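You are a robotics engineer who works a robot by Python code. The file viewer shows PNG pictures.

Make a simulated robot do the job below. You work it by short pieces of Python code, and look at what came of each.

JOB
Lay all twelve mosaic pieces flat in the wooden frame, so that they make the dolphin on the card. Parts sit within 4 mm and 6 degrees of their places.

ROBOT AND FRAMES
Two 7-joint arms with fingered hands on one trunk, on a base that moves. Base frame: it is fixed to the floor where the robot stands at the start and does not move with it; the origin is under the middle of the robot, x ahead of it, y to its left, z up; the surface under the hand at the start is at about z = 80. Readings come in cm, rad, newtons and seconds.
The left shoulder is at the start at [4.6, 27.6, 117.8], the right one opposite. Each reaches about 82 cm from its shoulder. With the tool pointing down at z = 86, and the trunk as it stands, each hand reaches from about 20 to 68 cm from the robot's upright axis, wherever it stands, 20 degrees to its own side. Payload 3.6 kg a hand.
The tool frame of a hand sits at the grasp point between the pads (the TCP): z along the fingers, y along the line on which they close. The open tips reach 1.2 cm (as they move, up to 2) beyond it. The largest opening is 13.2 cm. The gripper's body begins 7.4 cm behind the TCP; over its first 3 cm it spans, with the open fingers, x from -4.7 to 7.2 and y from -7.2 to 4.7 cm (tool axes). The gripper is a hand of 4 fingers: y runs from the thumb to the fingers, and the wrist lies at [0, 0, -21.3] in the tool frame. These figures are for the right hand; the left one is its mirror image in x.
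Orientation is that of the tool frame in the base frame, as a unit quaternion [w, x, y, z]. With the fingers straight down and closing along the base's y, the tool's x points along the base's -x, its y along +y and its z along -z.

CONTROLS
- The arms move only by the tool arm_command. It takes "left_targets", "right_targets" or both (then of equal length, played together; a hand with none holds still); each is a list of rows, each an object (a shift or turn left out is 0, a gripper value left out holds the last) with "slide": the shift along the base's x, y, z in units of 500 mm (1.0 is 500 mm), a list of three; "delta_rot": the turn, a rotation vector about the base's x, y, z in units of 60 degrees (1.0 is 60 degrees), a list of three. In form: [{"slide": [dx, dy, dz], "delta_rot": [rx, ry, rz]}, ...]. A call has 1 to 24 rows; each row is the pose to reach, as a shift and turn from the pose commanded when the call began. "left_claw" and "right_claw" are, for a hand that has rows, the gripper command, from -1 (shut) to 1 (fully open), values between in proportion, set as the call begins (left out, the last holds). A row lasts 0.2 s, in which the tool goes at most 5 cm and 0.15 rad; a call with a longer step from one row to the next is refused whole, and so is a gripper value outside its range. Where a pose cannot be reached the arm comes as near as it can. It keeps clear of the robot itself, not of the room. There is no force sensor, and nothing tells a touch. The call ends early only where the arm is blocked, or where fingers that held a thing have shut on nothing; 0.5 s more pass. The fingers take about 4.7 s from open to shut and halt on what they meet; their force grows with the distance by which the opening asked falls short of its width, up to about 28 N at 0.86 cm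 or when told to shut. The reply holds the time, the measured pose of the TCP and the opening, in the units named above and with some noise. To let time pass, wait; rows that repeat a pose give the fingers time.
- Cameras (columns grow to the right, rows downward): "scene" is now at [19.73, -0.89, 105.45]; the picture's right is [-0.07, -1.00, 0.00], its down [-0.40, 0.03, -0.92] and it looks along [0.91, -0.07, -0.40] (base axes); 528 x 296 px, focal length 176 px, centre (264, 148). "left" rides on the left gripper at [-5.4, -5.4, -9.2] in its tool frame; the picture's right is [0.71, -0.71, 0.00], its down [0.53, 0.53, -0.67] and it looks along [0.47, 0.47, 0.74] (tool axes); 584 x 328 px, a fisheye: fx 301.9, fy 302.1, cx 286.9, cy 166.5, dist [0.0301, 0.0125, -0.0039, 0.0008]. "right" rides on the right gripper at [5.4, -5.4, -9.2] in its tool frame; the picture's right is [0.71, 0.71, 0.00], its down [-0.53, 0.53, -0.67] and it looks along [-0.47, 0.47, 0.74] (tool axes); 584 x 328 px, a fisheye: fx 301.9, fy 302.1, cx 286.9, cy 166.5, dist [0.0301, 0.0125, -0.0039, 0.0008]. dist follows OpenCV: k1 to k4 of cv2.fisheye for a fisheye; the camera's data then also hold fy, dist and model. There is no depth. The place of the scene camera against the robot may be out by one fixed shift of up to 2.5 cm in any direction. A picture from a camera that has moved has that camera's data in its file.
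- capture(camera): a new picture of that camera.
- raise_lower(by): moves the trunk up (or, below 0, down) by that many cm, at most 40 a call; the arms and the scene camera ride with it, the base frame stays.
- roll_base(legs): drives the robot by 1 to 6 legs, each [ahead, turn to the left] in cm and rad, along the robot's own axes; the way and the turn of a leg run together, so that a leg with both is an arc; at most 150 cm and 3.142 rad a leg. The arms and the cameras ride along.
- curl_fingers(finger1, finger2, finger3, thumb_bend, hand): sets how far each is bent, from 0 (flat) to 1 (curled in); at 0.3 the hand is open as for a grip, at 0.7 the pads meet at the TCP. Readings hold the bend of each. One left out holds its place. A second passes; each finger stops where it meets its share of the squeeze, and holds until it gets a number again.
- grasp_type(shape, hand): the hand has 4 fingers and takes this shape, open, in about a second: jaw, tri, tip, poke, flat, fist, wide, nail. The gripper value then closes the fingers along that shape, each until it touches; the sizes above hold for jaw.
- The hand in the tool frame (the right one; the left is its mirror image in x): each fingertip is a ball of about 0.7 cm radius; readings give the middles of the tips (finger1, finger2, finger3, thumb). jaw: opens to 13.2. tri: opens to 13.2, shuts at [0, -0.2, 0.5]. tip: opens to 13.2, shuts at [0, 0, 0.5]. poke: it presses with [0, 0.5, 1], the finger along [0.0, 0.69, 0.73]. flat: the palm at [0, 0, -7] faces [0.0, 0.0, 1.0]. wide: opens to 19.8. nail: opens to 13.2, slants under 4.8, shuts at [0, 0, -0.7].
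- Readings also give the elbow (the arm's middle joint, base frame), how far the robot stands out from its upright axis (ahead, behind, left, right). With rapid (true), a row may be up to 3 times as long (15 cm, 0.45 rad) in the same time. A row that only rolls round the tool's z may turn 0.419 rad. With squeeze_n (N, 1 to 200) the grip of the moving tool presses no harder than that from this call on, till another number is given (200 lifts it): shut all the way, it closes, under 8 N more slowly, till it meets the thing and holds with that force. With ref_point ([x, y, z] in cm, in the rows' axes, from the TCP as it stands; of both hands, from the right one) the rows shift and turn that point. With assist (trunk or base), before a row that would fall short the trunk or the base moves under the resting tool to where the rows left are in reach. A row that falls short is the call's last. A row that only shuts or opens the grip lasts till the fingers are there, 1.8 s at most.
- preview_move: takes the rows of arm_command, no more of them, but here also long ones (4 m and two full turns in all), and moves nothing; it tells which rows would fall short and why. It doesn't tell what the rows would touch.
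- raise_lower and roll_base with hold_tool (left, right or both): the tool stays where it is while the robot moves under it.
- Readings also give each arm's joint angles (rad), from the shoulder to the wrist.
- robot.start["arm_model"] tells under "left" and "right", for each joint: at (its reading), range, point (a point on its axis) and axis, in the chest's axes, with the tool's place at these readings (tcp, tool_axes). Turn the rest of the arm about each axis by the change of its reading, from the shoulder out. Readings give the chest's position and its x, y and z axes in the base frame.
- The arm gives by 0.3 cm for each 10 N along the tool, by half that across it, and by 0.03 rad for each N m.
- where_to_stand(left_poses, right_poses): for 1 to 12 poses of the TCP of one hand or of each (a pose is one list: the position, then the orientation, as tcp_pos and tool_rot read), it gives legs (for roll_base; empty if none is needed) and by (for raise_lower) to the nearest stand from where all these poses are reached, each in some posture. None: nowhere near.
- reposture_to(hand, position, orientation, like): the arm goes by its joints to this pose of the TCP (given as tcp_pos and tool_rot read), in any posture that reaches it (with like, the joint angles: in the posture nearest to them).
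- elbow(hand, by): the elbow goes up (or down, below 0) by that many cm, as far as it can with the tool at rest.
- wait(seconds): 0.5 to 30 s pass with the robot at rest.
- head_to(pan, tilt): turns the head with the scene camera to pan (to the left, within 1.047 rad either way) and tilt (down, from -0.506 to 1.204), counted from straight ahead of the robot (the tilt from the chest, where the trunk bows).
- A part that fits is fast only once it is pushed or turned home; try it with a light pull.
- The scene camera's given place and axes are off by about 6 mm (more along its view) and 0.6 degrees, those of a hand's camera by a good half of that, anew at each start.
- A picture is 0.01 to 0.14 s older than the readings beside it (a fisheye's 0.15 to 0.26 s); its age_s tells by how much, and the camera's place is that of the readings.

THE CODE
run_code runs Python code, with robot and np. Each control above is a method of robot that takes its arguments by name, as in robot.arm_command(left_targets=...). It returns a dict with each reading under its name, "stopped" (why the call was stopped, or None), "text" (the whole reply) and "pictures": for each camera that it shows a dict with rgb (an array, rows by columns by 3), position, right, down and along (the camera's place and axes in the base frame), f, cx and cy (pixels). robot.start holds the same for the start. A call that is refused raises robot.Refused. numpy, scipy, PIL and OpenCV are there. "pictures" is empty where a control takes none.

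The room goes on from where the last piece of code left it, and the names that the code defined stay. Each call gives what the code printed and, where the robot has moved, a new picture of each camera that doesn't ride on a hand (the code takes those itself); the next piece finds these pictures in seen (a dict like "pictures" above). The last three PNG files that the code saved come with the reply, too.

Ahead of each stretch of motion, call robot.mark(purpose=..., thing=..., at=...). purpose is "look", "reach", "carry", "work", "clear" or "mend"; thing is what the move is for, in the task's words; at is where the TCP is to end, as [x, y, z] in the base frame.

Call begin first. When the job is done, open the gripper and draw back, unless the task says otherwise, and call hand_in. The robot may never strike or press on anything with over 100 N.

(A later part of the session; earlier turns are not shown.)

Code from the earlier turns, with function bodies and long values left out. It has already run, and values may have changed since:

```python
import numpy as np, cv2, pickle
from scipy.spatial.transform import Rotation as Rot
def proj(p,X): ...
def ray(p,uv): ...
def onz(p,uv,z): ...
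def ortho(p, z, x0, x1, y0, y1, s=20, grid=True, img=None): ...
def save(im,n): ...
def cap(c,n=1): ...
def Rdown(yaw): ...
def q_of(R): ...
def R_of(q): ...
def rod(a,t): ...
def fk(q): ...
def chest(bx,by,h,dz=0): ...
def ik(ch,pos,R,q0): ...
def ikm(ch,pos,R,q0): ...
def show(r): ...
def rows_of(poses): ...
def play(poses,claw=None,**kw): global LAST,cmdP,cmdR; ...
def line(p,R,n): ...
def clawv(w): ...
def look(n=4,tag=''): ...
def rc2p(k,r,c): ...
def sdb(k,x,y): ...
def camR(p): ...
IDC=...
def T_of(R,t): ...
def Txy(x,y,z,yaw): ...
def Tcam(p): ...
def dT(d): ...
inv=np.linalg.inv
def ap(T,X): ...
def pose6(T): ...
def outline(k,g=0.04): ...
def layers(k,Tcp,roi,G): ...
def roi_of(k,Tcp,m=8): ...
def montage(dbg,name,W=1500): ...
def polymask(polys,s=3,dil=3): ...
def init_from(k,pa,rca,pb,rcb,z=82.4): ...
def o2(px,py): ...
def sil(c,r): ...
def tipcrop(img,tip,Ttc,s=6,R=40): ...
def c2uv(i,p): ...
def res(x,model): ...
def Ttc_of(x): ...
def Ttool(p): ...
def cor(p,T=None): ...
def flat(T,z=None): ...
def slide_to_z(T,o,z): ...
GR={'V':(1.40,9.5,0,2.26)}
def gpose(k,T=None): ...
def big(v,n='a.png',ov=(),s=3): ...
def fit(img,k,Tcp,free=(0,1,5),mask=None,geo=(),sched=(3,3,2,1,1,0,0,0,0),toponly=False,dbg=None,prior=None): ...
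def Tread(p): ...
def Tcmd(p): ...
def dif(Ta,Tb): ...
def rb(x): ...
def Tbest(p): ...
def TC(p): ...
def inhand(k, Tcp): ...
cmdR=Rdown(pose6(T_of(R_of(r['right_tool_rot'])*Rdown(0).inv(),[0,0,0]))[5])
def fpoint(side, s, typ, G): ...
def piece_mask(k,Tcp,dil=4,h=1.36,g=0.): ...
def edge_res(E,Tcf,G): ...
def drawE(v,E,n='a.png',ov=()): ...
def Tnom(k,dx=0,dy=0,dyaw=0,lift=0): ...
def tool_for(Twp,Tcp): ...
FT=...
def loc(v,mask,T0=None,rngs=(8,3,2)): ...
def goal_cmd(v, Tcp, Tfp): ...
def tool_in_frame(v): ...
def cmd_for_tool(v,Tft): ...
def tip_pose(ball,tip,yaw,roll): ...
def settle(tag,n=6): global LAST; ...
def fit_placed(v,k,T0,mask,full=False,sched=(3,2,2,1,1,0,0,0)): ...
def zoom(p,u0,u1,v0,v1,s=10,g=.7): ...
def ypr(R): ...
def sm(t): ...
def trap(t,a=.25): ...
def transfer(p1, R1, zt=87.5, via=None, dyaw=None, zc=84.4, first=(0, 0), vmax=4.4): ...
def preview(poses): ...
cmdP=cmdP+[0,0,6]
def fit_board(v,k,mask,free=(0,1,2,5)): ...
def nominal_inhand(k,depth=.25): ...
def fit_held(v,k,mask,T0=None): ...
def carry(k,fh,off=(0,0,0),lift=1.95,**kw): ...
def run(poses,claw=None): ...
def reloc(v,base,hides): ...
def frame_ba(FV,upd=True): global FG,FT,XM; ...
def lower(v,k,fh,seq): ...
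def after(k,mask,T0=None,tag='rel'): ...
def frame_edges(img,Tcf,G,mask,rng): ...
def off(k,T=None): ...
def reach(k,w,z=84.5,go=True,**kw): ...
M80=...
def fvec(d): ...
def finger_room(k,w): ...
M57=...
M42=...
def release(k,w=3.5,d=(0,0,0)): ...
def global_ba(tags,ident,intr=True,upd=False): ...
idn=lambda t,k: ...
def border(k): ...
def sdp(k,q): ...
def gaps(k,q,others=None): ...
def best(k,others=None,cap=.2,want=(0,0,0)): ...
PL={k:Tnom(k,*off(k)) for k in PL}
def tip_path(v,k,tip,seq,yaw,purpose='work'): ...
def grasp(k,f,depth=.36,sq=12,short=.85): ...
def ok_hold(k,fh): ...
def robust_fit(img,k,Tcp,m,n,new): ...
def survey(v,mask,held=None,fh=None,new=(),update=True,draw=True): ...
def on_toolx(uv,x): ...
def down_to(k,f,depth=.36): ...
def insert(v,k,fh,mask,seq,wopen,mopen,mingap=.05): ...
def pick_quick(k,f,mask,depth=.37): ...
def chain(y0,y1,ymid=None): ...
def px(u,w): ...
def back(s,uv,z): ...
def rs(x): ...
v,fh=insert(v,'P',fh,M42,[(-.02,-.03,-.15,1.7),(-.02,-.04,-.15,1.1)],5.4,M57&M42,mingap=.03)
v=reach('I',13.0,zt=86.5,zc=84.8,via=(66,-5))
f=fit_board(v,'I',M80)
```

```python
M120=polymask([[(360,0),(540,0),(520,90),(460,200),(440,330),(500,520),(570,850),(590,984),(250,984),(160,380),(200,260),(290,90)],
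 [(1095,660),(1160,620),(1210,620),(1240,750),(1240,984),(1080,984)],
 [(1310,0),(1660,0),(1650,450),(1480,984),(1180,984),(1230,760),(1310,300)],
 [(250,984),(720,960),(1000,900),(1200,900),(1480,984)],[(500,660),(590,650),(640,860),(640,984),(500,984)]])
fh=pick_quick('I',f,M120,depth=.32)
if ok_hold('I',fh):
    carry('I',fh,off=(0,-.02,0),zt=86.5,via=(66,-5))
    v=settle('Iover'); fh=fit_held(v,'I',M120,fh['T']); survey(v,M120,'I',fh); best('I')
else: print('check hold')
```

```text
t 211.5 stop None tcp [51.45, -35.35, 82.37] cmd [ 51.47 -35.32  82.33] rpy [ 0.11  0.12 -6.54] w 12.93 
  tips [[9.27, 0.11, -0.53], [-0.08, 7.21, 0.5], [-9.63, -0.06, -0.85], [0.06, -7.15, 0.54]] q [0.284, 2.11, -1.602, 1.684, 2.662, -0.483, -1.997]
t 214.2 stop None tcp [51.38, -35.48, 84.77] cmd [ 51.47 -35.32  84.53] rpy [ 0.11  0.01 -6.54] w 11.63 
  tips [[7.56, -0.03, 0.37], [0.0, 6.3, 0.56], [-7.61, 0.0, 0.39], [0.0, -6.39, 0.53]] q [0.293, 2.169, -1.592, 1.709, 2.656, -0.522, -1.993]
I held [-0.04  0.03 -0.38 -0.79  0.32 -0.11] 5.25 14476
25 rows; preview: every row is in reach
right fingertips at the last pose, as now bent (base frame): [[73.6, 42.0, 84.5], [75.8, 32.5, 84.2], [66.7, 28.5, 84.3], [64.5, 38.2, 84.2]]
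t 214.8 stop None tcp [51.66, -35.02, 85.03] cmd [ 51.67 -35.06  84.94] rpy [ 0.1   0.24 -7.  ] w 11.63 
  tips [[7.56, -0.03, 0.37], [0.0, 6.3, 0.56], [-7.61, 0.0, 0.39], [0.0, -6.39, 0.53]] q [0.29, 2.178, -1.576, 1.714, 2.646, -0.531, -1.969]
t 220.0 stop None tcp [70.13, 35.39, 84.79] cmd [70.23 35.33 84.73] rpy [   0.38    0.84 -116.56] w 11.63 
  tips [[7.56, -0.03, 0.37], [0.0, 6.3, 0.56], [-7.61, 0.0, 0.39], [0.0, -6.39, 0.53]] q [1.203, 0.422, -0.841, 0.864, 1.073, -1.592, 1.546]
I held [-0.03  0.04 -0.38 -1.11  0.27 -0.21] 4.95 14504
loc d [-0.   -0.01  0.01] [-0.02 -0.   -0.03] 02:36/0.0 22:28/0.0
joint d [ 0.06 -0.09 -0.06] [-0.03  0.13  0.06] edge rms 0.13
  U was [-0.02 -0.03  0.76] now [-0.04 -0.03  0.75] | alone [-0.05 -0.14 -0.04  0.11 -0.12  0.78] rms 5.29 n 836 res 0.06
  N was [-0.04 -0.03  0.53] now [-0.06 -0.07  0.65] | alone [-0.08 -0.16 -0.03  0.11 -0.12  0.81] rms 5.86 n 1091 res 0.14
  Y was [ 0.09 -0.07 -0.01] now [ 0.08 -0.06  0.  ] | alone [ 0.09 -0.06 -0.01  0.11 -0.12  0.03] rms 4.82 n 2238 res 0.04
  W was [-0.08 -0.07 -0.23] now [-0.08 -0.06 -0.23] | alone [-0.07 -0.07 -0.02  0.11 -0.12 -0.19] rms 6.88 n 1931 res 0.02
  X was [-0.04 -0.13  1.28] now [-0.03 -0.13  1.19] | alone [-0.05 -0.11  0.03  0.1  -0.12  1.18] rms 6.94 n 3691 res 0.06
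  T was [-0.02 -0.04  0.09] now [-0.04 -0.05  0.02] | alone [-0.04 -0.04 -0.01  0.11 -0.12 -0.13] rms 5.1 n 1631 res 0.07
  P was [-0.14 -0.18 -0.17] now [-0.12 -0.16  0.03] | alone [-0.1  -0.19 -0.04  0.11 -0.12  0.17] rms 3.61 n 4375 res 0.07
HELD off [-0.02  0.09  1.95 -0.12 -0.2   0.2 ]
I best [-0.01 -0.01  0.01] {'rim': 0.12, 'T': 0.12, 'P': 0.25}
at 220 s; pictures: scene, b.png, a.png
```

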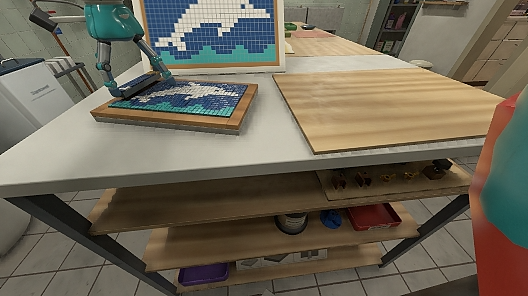

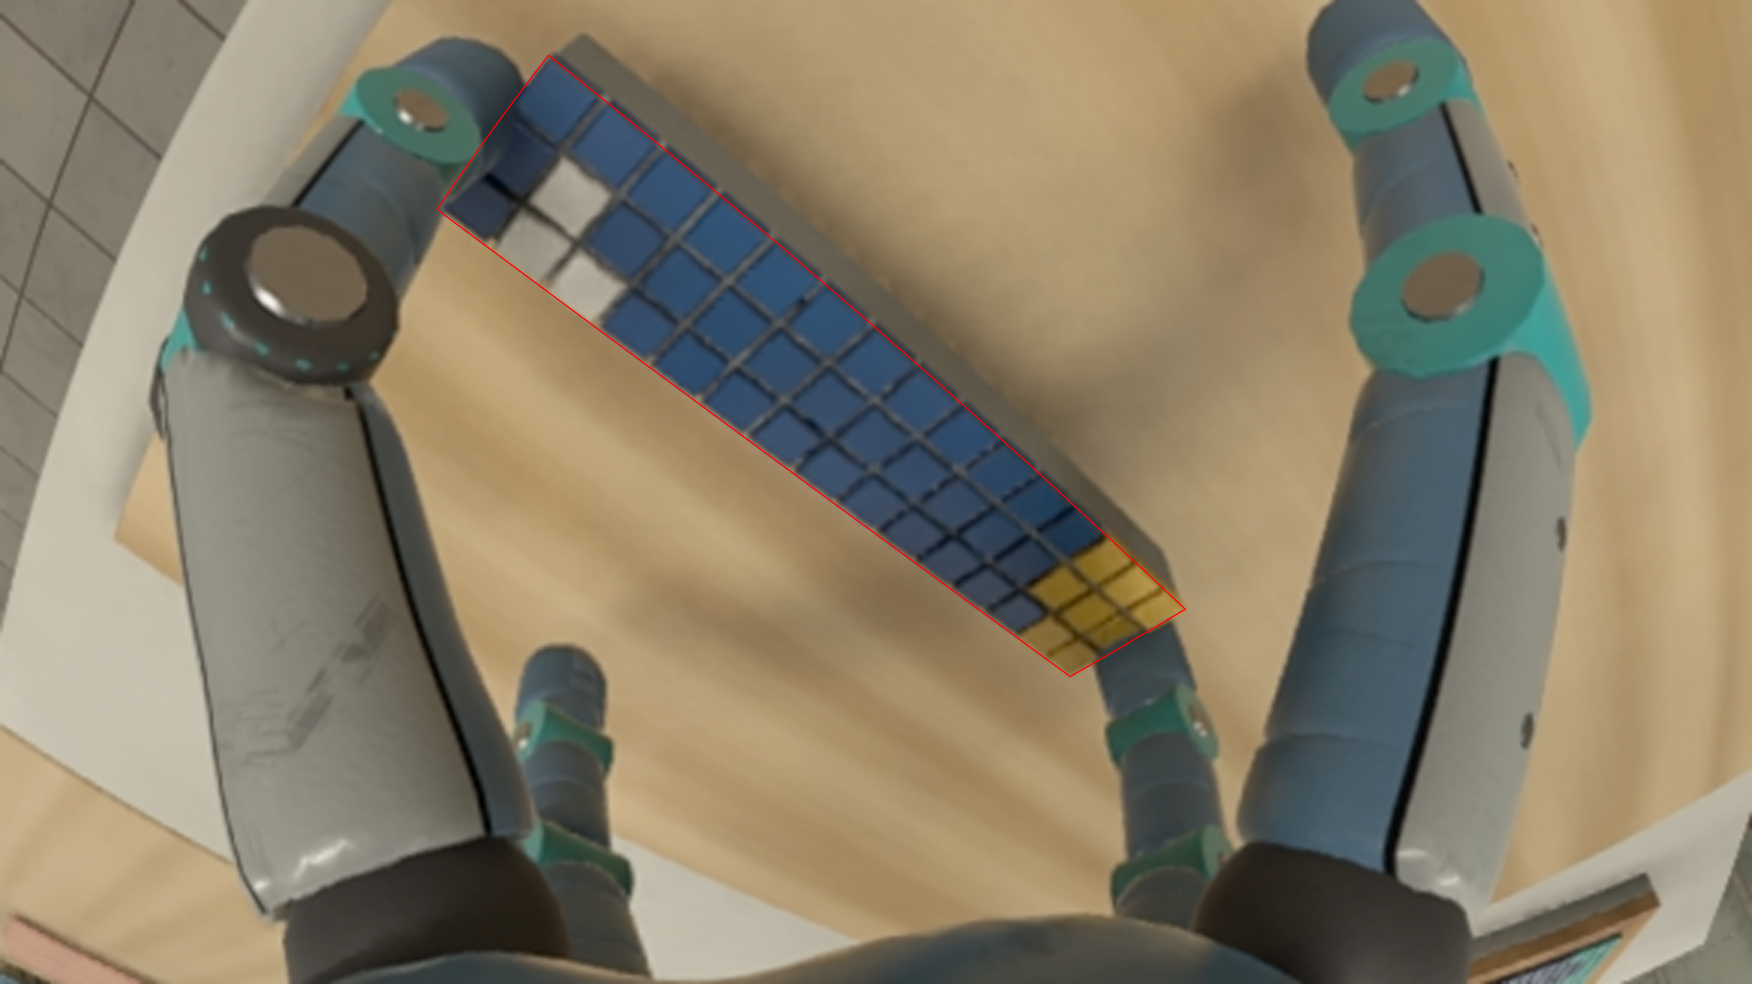

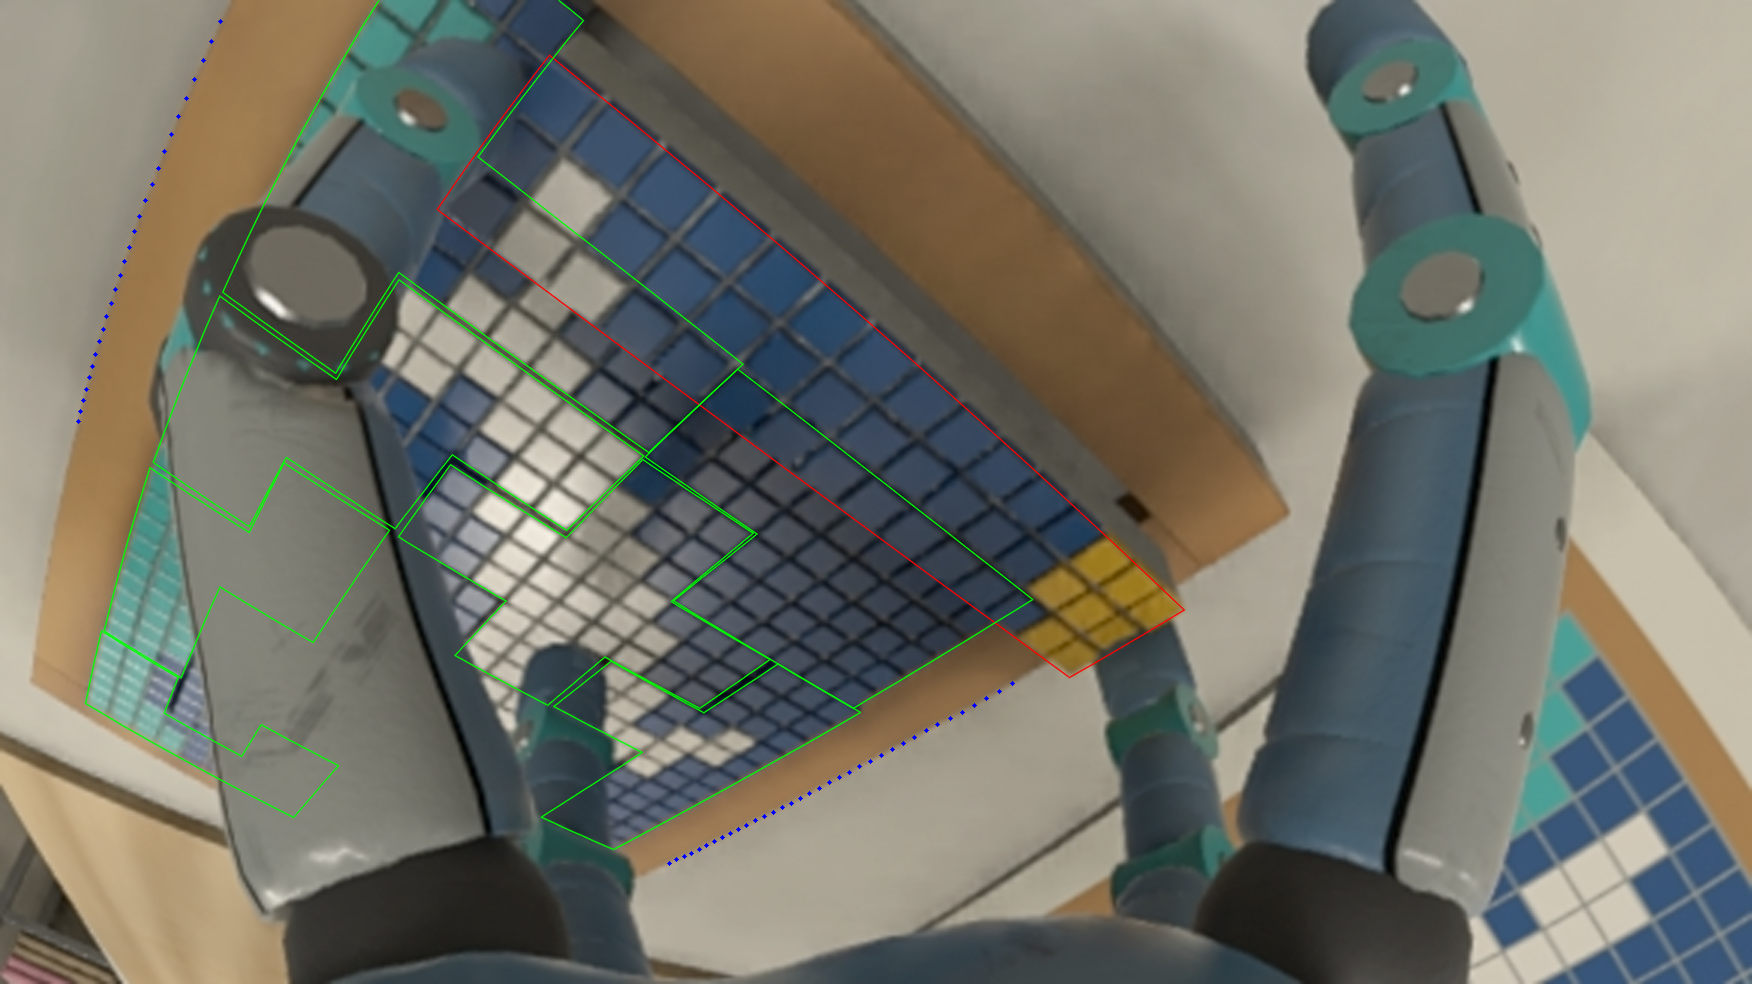

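```python
def rimview(v,fh=None,n='a.png'):
    Tcf=inv(v['Tfc']); rect=lambda a,b,z: np.array([[a,b,z],[-a,b,z],[-a,-b,z],[a,-b,z]])
    s=5
    im=cv2.resize((255*(v['rgb']/255.)**.6).astype(np.uint8),None,fx=s,fy=s,interpolation=cv2.INTER_CUBIC)
    ov=[(ap(Tcf,rect(7.255,12.055,0)),(0,255,0)),(ap(Tcf,rect(9.255,14.055,0)),(0,0,255)),(ap(Tcf,rect(9.255,14.055,-1)),(0,200,255))]
    if fh is not None: ov.append((ap(fh['T'],outline('I')-[0,0,1.4]),(255,0,0)))
    for O,col in ov:
        O=np.vstack([np.linspace(a,b,40) for a,b in zip(O,np.roll(O,-1,0))])
        for p in (proj(IDC,O)+.5)*s-.5: cv2.circle(im,(int(round(p[0])),int(round(p[1]))),1,col,-1)
    save(im[:1200,600:2300],n)
rimview(v,fh)
```

```text
at 220 s; pictures: a.png
```

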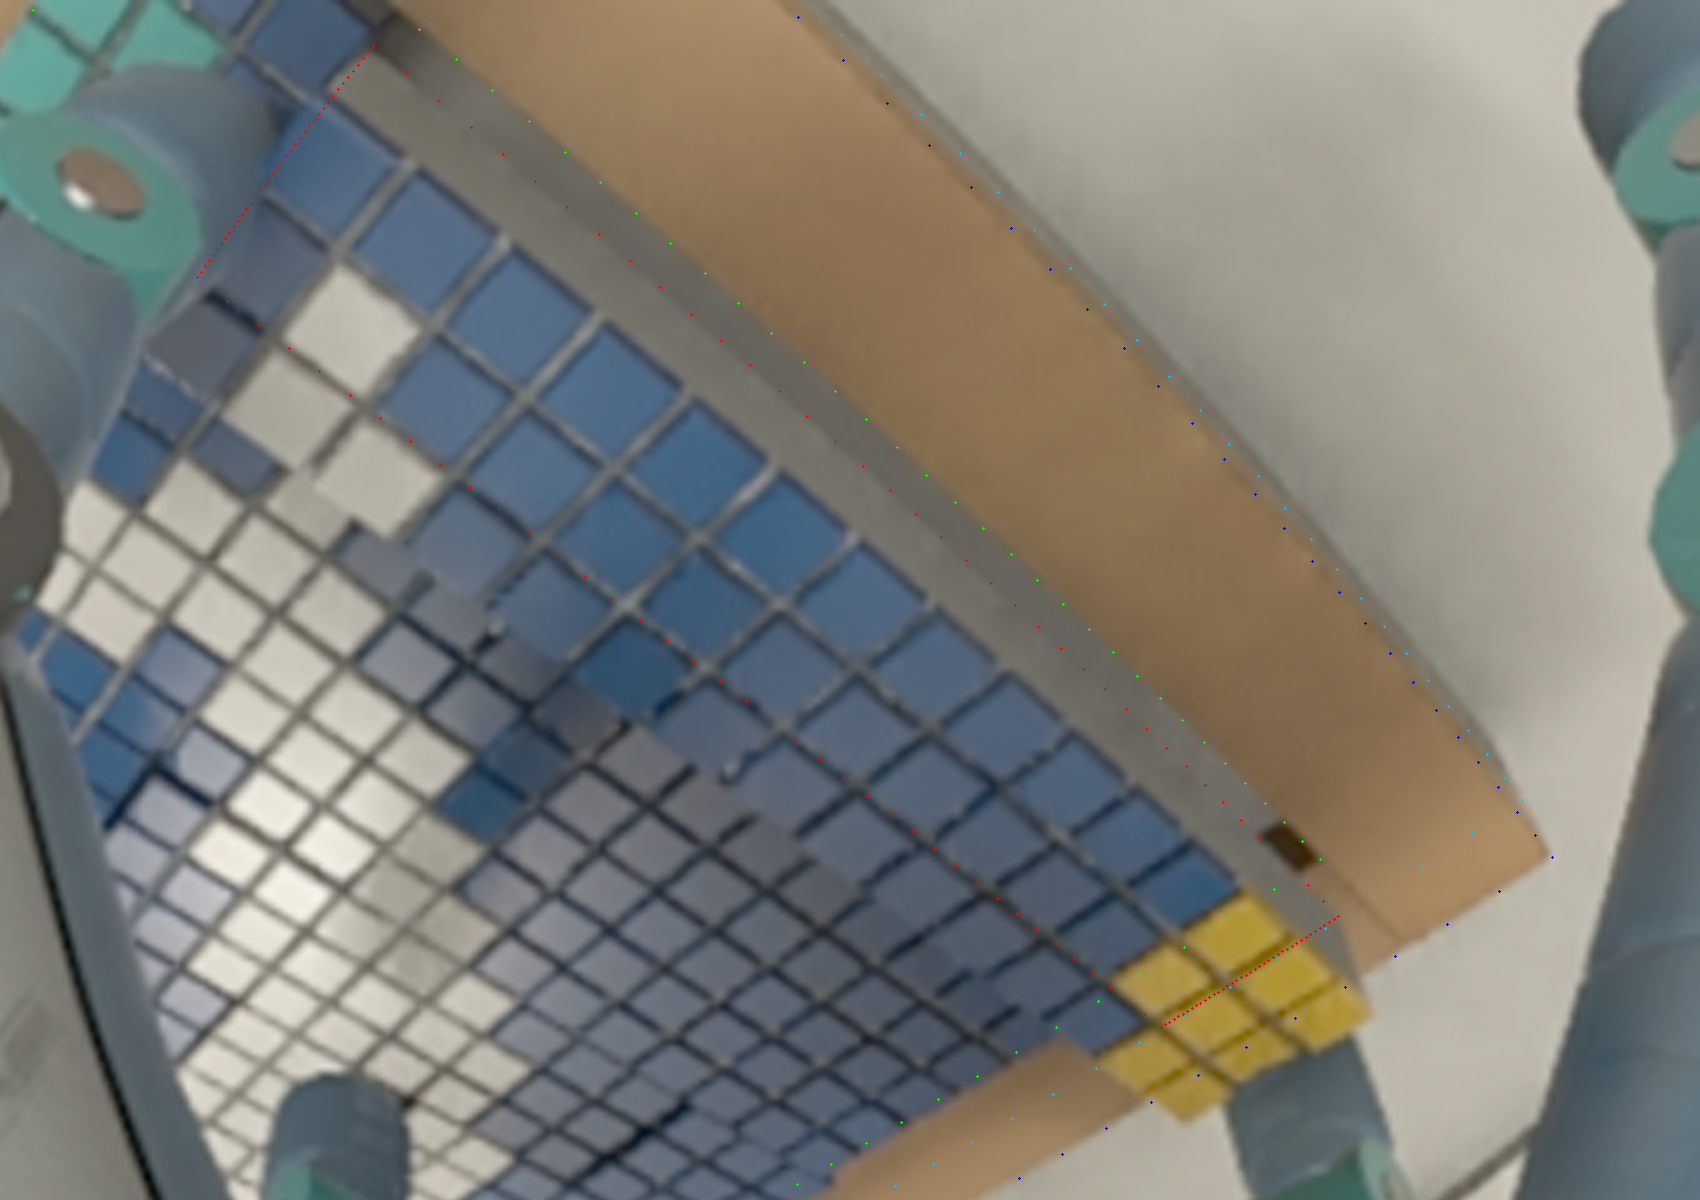

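```python
v,fh=insert(v,'I',fh,M120,[(0,-.02,.1,1.7),(0,-.02,.1,1.12)],12.7,M120,mingap=.04)
if 'I' in PL: print(off('I'))
else: rimview(v,fh,'b.png')
```

```text
t 221.9 stop None tcp [70.16, 35.23, 83.91] cmd [70.19 35.22 83.9 ] rpy [   0.38    0.84 -117.17] w 11.63 
  tips [[7.56, -0.03, 0.37], [0.0, 6.3, 0.56], [-7.61, 0.0, 0.39], [0.0, -6.39, 0.53]] q [1.192, 0.415, -0.843, 0.852, 1.066, -1.578, 1.548]
I held [-0.04  0.03 -0.37 -1.38  0.34 -0.22] 4.86 14552
loc d [-0.02  0.02 -0.06] [-0.02 -0.02 -0.01] 02:35/-0.0 22:22/-0.0
joint d [ 0.08 -0.09 -0.15] [-0.01  0.06  0.01] edge rms 0.09
  U was [-0.02 -0.03  0.76] now [-0.03 -0.06  0.82] | alone [-0.03 -0.16 -0.02  0.06 -0.05  0.76] rms 5.62 n 843 res 0.11
  N was [-0.05 -0.04  0.54] now [-0.06  0.22  0.6 ] | alone [-0.07  0.22 -0.02  0.06 -0.05  0.83] rms 7.69 n 1324 res 0.17
  Y was [ 0.09 -0.07 -0.01] now [ 0.09 -0.06  0.03] | alone [ 0.1  -0.07 -0.    0.06 -0.05  0.07] rms 4.79 n 2194 res 0.02
  W was [-0.08 -0.07 -0.23] now [-0.06 -0.08 -0.23] | alone [-0.06 -0.09 -0.01  0.06 -0.05 -0.17] rms 6.64 n 1757 res 0.09
  X was [-0.04 -0.13  1.26] now [-0.02 -0.15  1.12] | alone [-0.04 -0.12  0.02  0.06 -0.05  1.08] rms 6.38 n 3354 res 0.06
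  T was [-0.03 -0.04  0.08] now [-0.03 -0.06 -0.05] | alone [-0.03 -0.07 -0.01  0.06 -0.05 -0.07] rms 5.11 n 2515 res 0.05
  P was [-0.13 -0.17 -0.11] now [-0.12 -0.16  0.09] | alone [-0.08 -0.2  -0.05  0.06 -0.05  0.23] rms 3.52 n 5435 res 0.10
HELD off [-0.05  0.01  1.18 -0.45  0.03 -0.25]
{'rim': 0.07, 'T': 0.08, 'P': 0.25}
t 223.7 stop None tcp [70.12, 35.21, 83.95] cmd [70.19 35.22 83.9 ] rpy [   0.44    0.94 -117.16] w 12.69 
  tips [[9.25, -0.02, -0.68], [-0.07, 7.0, 0.53], [-9.31, 0.02, -0.71], [0.02, -6.97, 0.39]] q [1.192, 0.417, -0.841, 0.857, 1.066, -1.58, 1.55]
loc d [-0.01  0.02 -0.05] [-0.03 -0.03 -0.01] 02:33/-0.0 22:22/0.0
joint d [ 0.09 -0.07 -0.14] [-0.    0.05  0.02] edge rms 0.10
  U was [-0.02 -0.03  0.76] now [-0.03 -0.06  0.87] | alone [-0.03 -0.15 -0.02  0.08 -0.03  0.9 ] rms 5.98 n 840 res 0.10
  N was [-0.05 -0.01  0.55] now [-0.06  0.23  0.58] | alone [-0.07  0.23 -0.01  0.08 -0.03  0.76] rms 8.05 n 1326 res 0.16
  Y was [ 0.09 -0.07 -0.  ] now [ 0.1  -0.06  0.02] | alone [ 0.1  -0.07 -0.    0.08 -0.03  0.07] rms 4.85 n 2202 res 0.03
  W was [-0.08 -0.07 -0.23] now [-0.07 -0.08 -0.19] | alone [-0.06 -0.09 -0.01  0.08 -0.03 -0.1 ] rms 7.07 n 1764 res 0.08
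  X was [-0.04 -0.13  1.22] now [-0.02 -0.15  1.13] | alone [-0.03 -0.12  0.02  0.08 -0.03  1.1 ] rms 6.23 n 3358 res 0.05
  T was [-0.03 -0.05  0.06] now [-0.03 -0.06 -0.09] | alone [-0.04 -0.03  0.04  0.08 -0.03 -0.15] rms 5.3 n 4541 res 0.10
  P was [-0.13 -0.17 -0.04] now [-0.11 -0.16  0.12] | alone [-0.11 -0.17 -0.01 -0.08  0.26  0.08] rms 3.67 n 7301 res 0.09
  I was [-0.05  0.01 -0.25] now [ 0.01 -0.09 -0.06] | alone [ 0.01 -0.1  -0.02 -1.27 -0.28  0.04] rms 7.81 n 13110 res 0.16
[ 0.01 -0.09 -0.06]
at 224 s; pictures: scene, a.png
```

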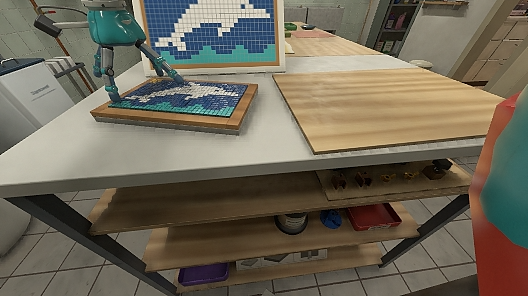

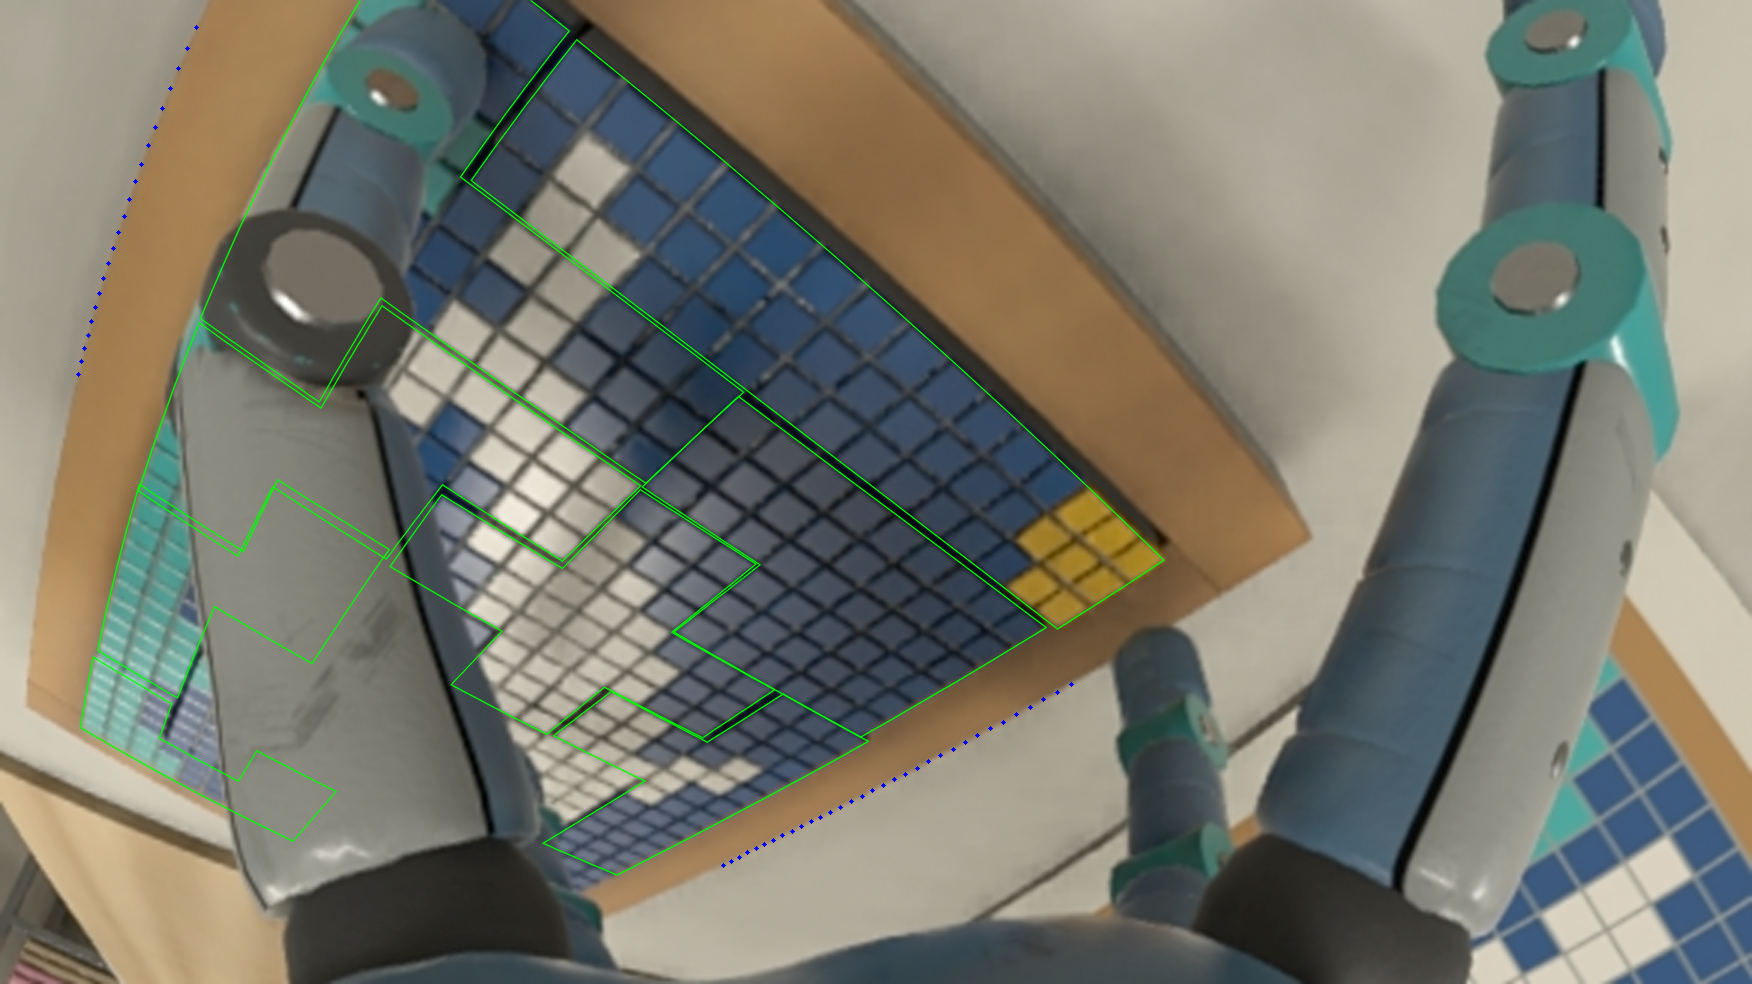

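```python
p1=ap(FT,np.array([[-8,0,19.]]))[0]; p0=cmdP.copy(); e0=ypr(cmdR); e1=np.array([-72.,0,0])
n=11; poses=[]
for t in np.arange(1,n+1)/n:
    sz=float(sm(t)); sx=float(sm((t-.12)/.88))
    poses.append((np.r_[p0[:2]+(p1[:2]-p0[:2])*sx,p0[2]+(p1[2]-p0[2])*sz],Rot.from_euler('ZYX',e0+(e1-e0)*sx,degrees=True)*Rdown(0)))
r=preview(poses); assert 'every row is in reach' in r['text']
robot.mark(purpose='clear',thing='finished mosaic in the wooden frame',at=list(p1))
play(poses,claw=1)
v=settle('final',8); big(v,'b.png')
```

```text
11 rows; preview: every row is in reach
right fingertips at the last pose, as now bent (base frame): [[54.1, 39.0, 102.0], [63.8, 32.1, 100.6], [60.1, 20.8, 102.0], [50.5, 27.7, 100.6]]
t 226.9 stop None tcp [57.24, 29.93, 101.16] cmd [ 57.19  29.94 101.  ] rpy [  0.11  -0.35 -71.93] w 13.19 
  tips [[9.58, -0.04, -0.99], [0.03, 7.33, 0.49], [-9.57, 0.0, -0.9], [-0.01, -7.27, 0.49]] q [1.428, 0.855, -1.045, 1.73, 1.613, -1.751, 1.379]
at 227 s; pictures: scene, b.png
```

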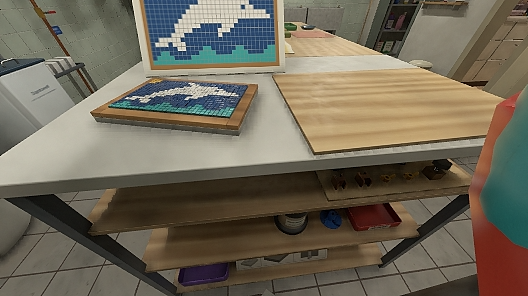

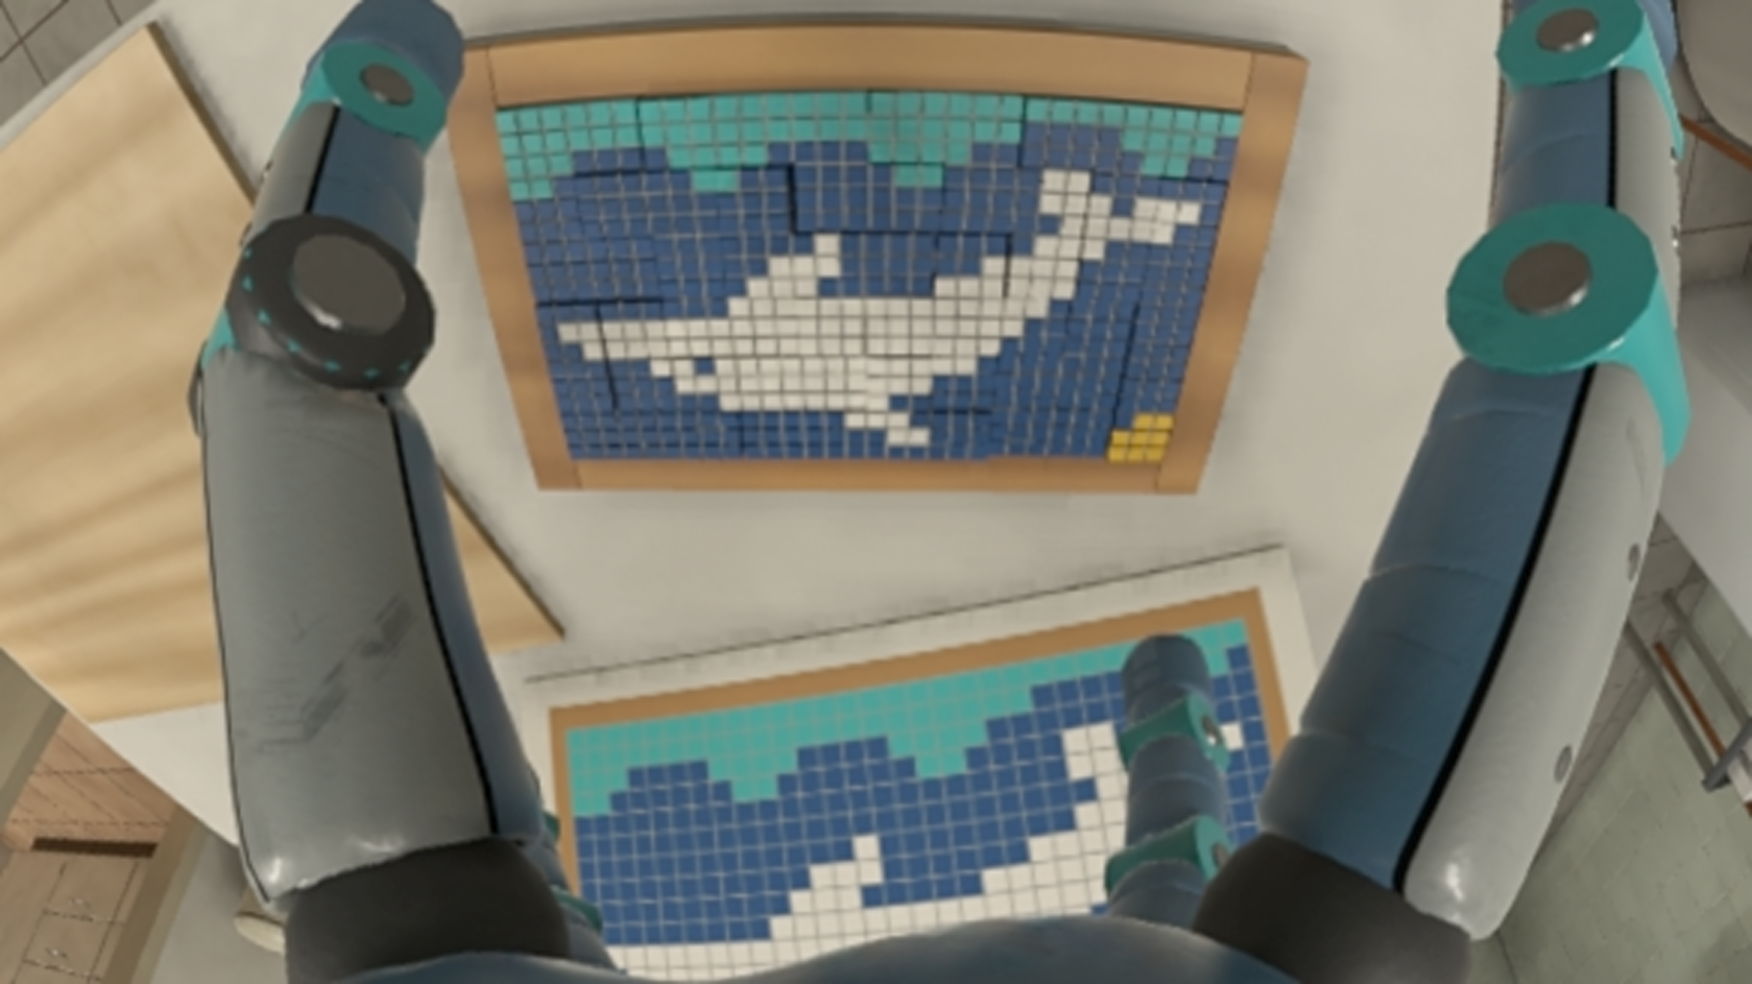

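```python
MF=polymask([[(340,0),(470,0),(470,100),(440,330),(500,520),(570,850),(590,984),(250,984),(160,380),(200,260),(290,90)],
 [(1095,660),(1160,620),(1210,620),(1240,750),(1240,984),(1080,984)],
 [(1470,0),(1700,0),(1700,450),(1480,984),(1180,984),(1230,760),(1430,300)]])
survey(v,MF,update=False,draw=False)
sc=50; xs=10-(np.arange(20*sc)+.5)/sc; ys=15-(np.arange(30*sc)+.5)/sc
X=np.stack(list(np.meshgrid(xs,ys,indexing='ij'))+[np.full((len(xs),len(ys)),.4)],-1)
Ti=inv(v['Tfc']); uv=proj(IDC,X@Ti[:3,:3].T+Ti[:3,3]).astype(np.float32)
save(cv2.remap((255*(v['rgb']/255.)**.8).astype(np.uint8),uv[...,0],uv[...,1],cv2.INTER_CUBIC),'a.png')
s=cap('scene',8); save(cv2.resize(s['rgb'][0:145,80:300],None,fx=7,fy=7,interpolation=cv2.INTER_CUBIC),'b.png')
```

```text
loc d [-0.03  0.02  0.03] [-0.1  -0.   -0.02] 02:14/-0.0 12:40/-0.0 32:24/-0.0
joint d [ 0.04  0.01 -0.  ] [-0.13 -0.08 -0.03] edge rms 0.16
  V was [ 0.12 -0.08  0.02] now [ 0.09 -0.08  0.04] | alone [ 0.07 -0.07  0.03 -0.06 -0.03  0.03] rms 4.42 n 1670 res 0.03
  U was [-0.02 -0.03  0.77] now [-0.   -0.03  0.57] | alone [ 0.04 -0.07 -0.11 -0.06 -0.03  0.49] rms 4.44 n 2394 res 0.07
  Z was [ 0.02 -0.07  0.48] now [ 0.04 -0.08  0.58] | alone [ 0.05 -0.09 -0.02 -0.06 -0.03  0.61] rms 5.89 n 2315 res 0.03
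  N was [-0.05  0.02  0.55] now [-0.03 -0.02  0.66] | alone [-0.01 -0.03 -0.05 -0.06 -0.03  0.68] rms 4.34 n 2851 res 0.05
  Y was [ 0.09 -0.07  0.  ] now [ 0.09 -0.07  0.02] | alone [ 0.07 -0.07  0.02 -0.06 -0.03 -0.  ] rms 5.97 n 1734 res 0.02
  L was [0.06 0.05 0.87] now [0.05 0.02 0.67] | alone [ 0.03  0.02  0.02 -0.06 -0.03  0.55] rms 7.31 n 1903 res 0.04
  F was [ 0.02 -0.18  0.69] now [ 0.03 -0.19  0.68] | alone [ 0.04 -0.19 -0.02 -0.06 -0.03  0.66] rms 5.3 n 2434 res 0.02
  W was [-0.08 -0.07 -0.22] now [-0.06 -0.06 -0.31] | alone [-0.04 -0.05 -0.04 -0.06 -0.03 -0.35] rms 5.43 n 2731 res 0.04
  X was [-0.03 -0.14  1.2 ] now [-0.03 -0.14  1.09] | alone [-0.04 -0.14  0.01 -0.07 -0.03  1.  ] rms 6.3 n 2141 res 0.02
  T was [-0.03 -0.05  0.01] now [-0.02 -0.04  0.02] | alone [-0.01 -0.03 -0.02 -0.06 -0.03  0.  ] rms 5.21 n 2584 res 0.02
  P was [-0.12 -0.17  0.03] now [-0.18 -0.16 -0.01] | alone [-0.19 -0.16  0.01 -0.06 -0.03 -0.06] rms 4.92 n 1795 res 0.05
  I was [ 0.01 -0.09 -0.06] now [ 0.   -0.11  0.18] | alone [-0.   -0.12  0.01 -0.06 -0.03  0.23] rms 5.31 n 1914 res 0.03
at 227 s; pictures: a.png, b.png
```

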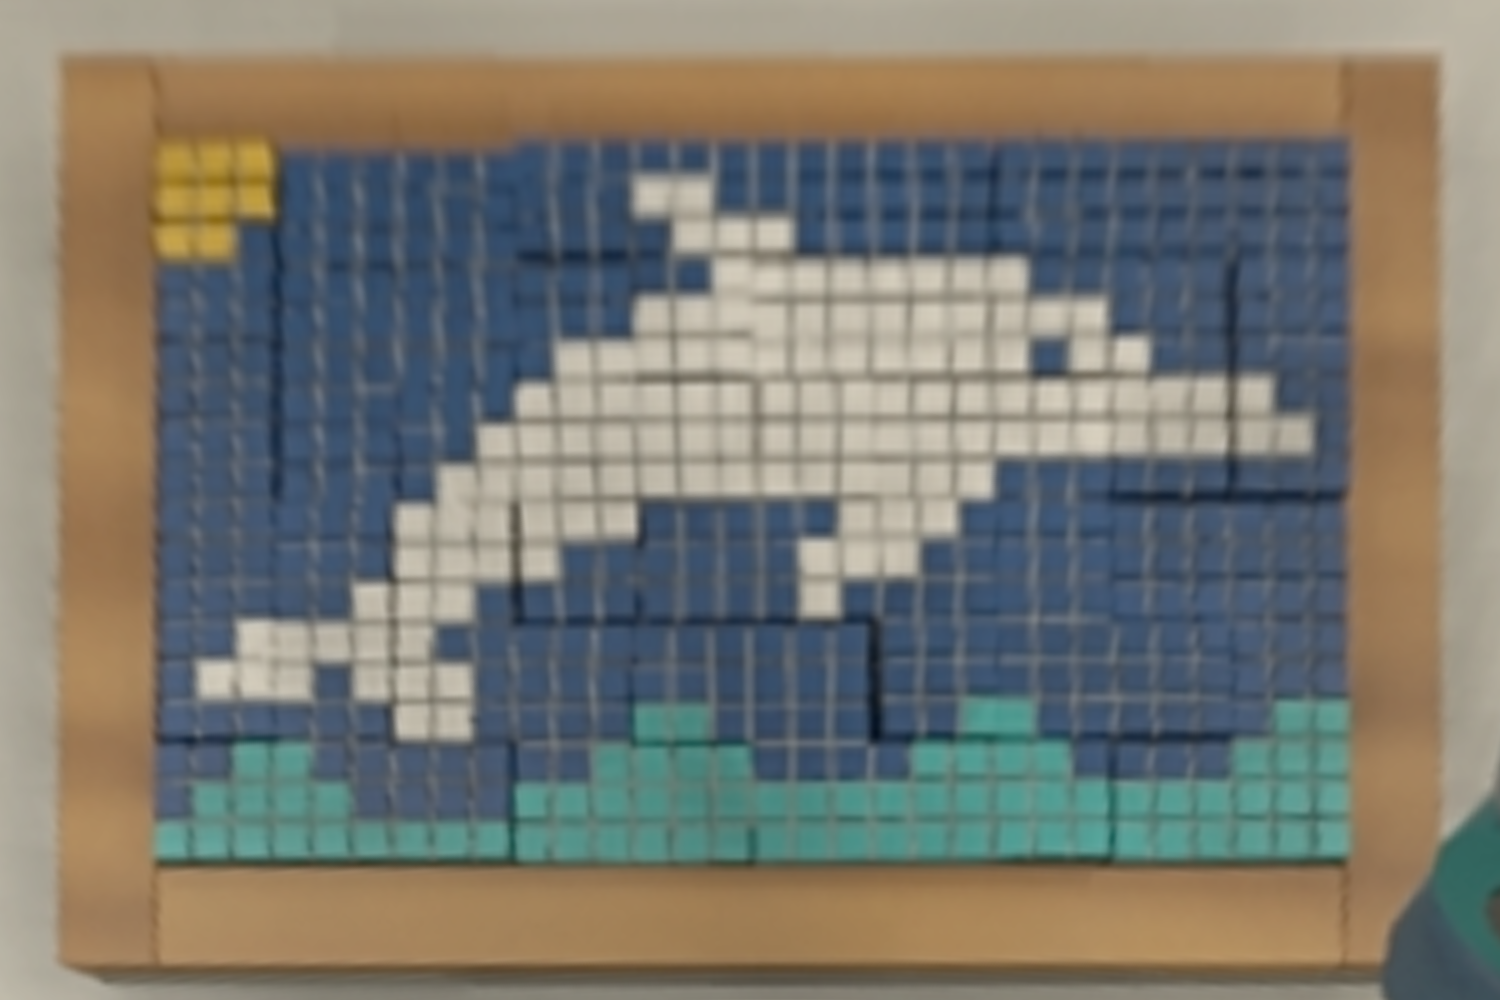

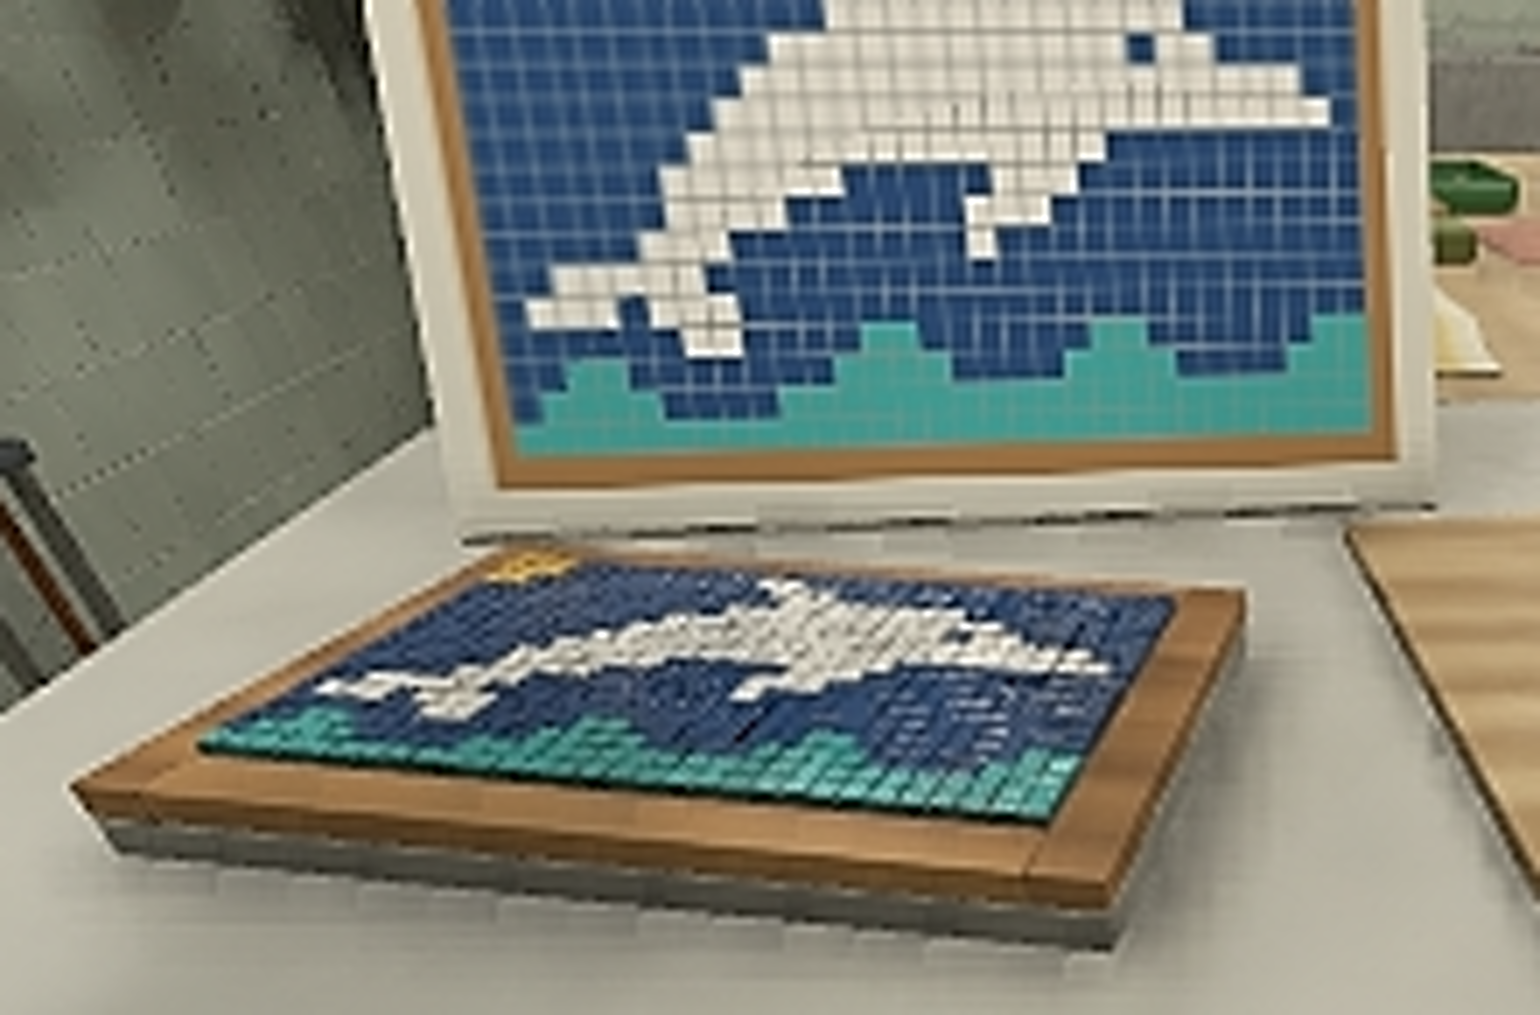

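Request:
hand_in()

```text
Handed in.
```

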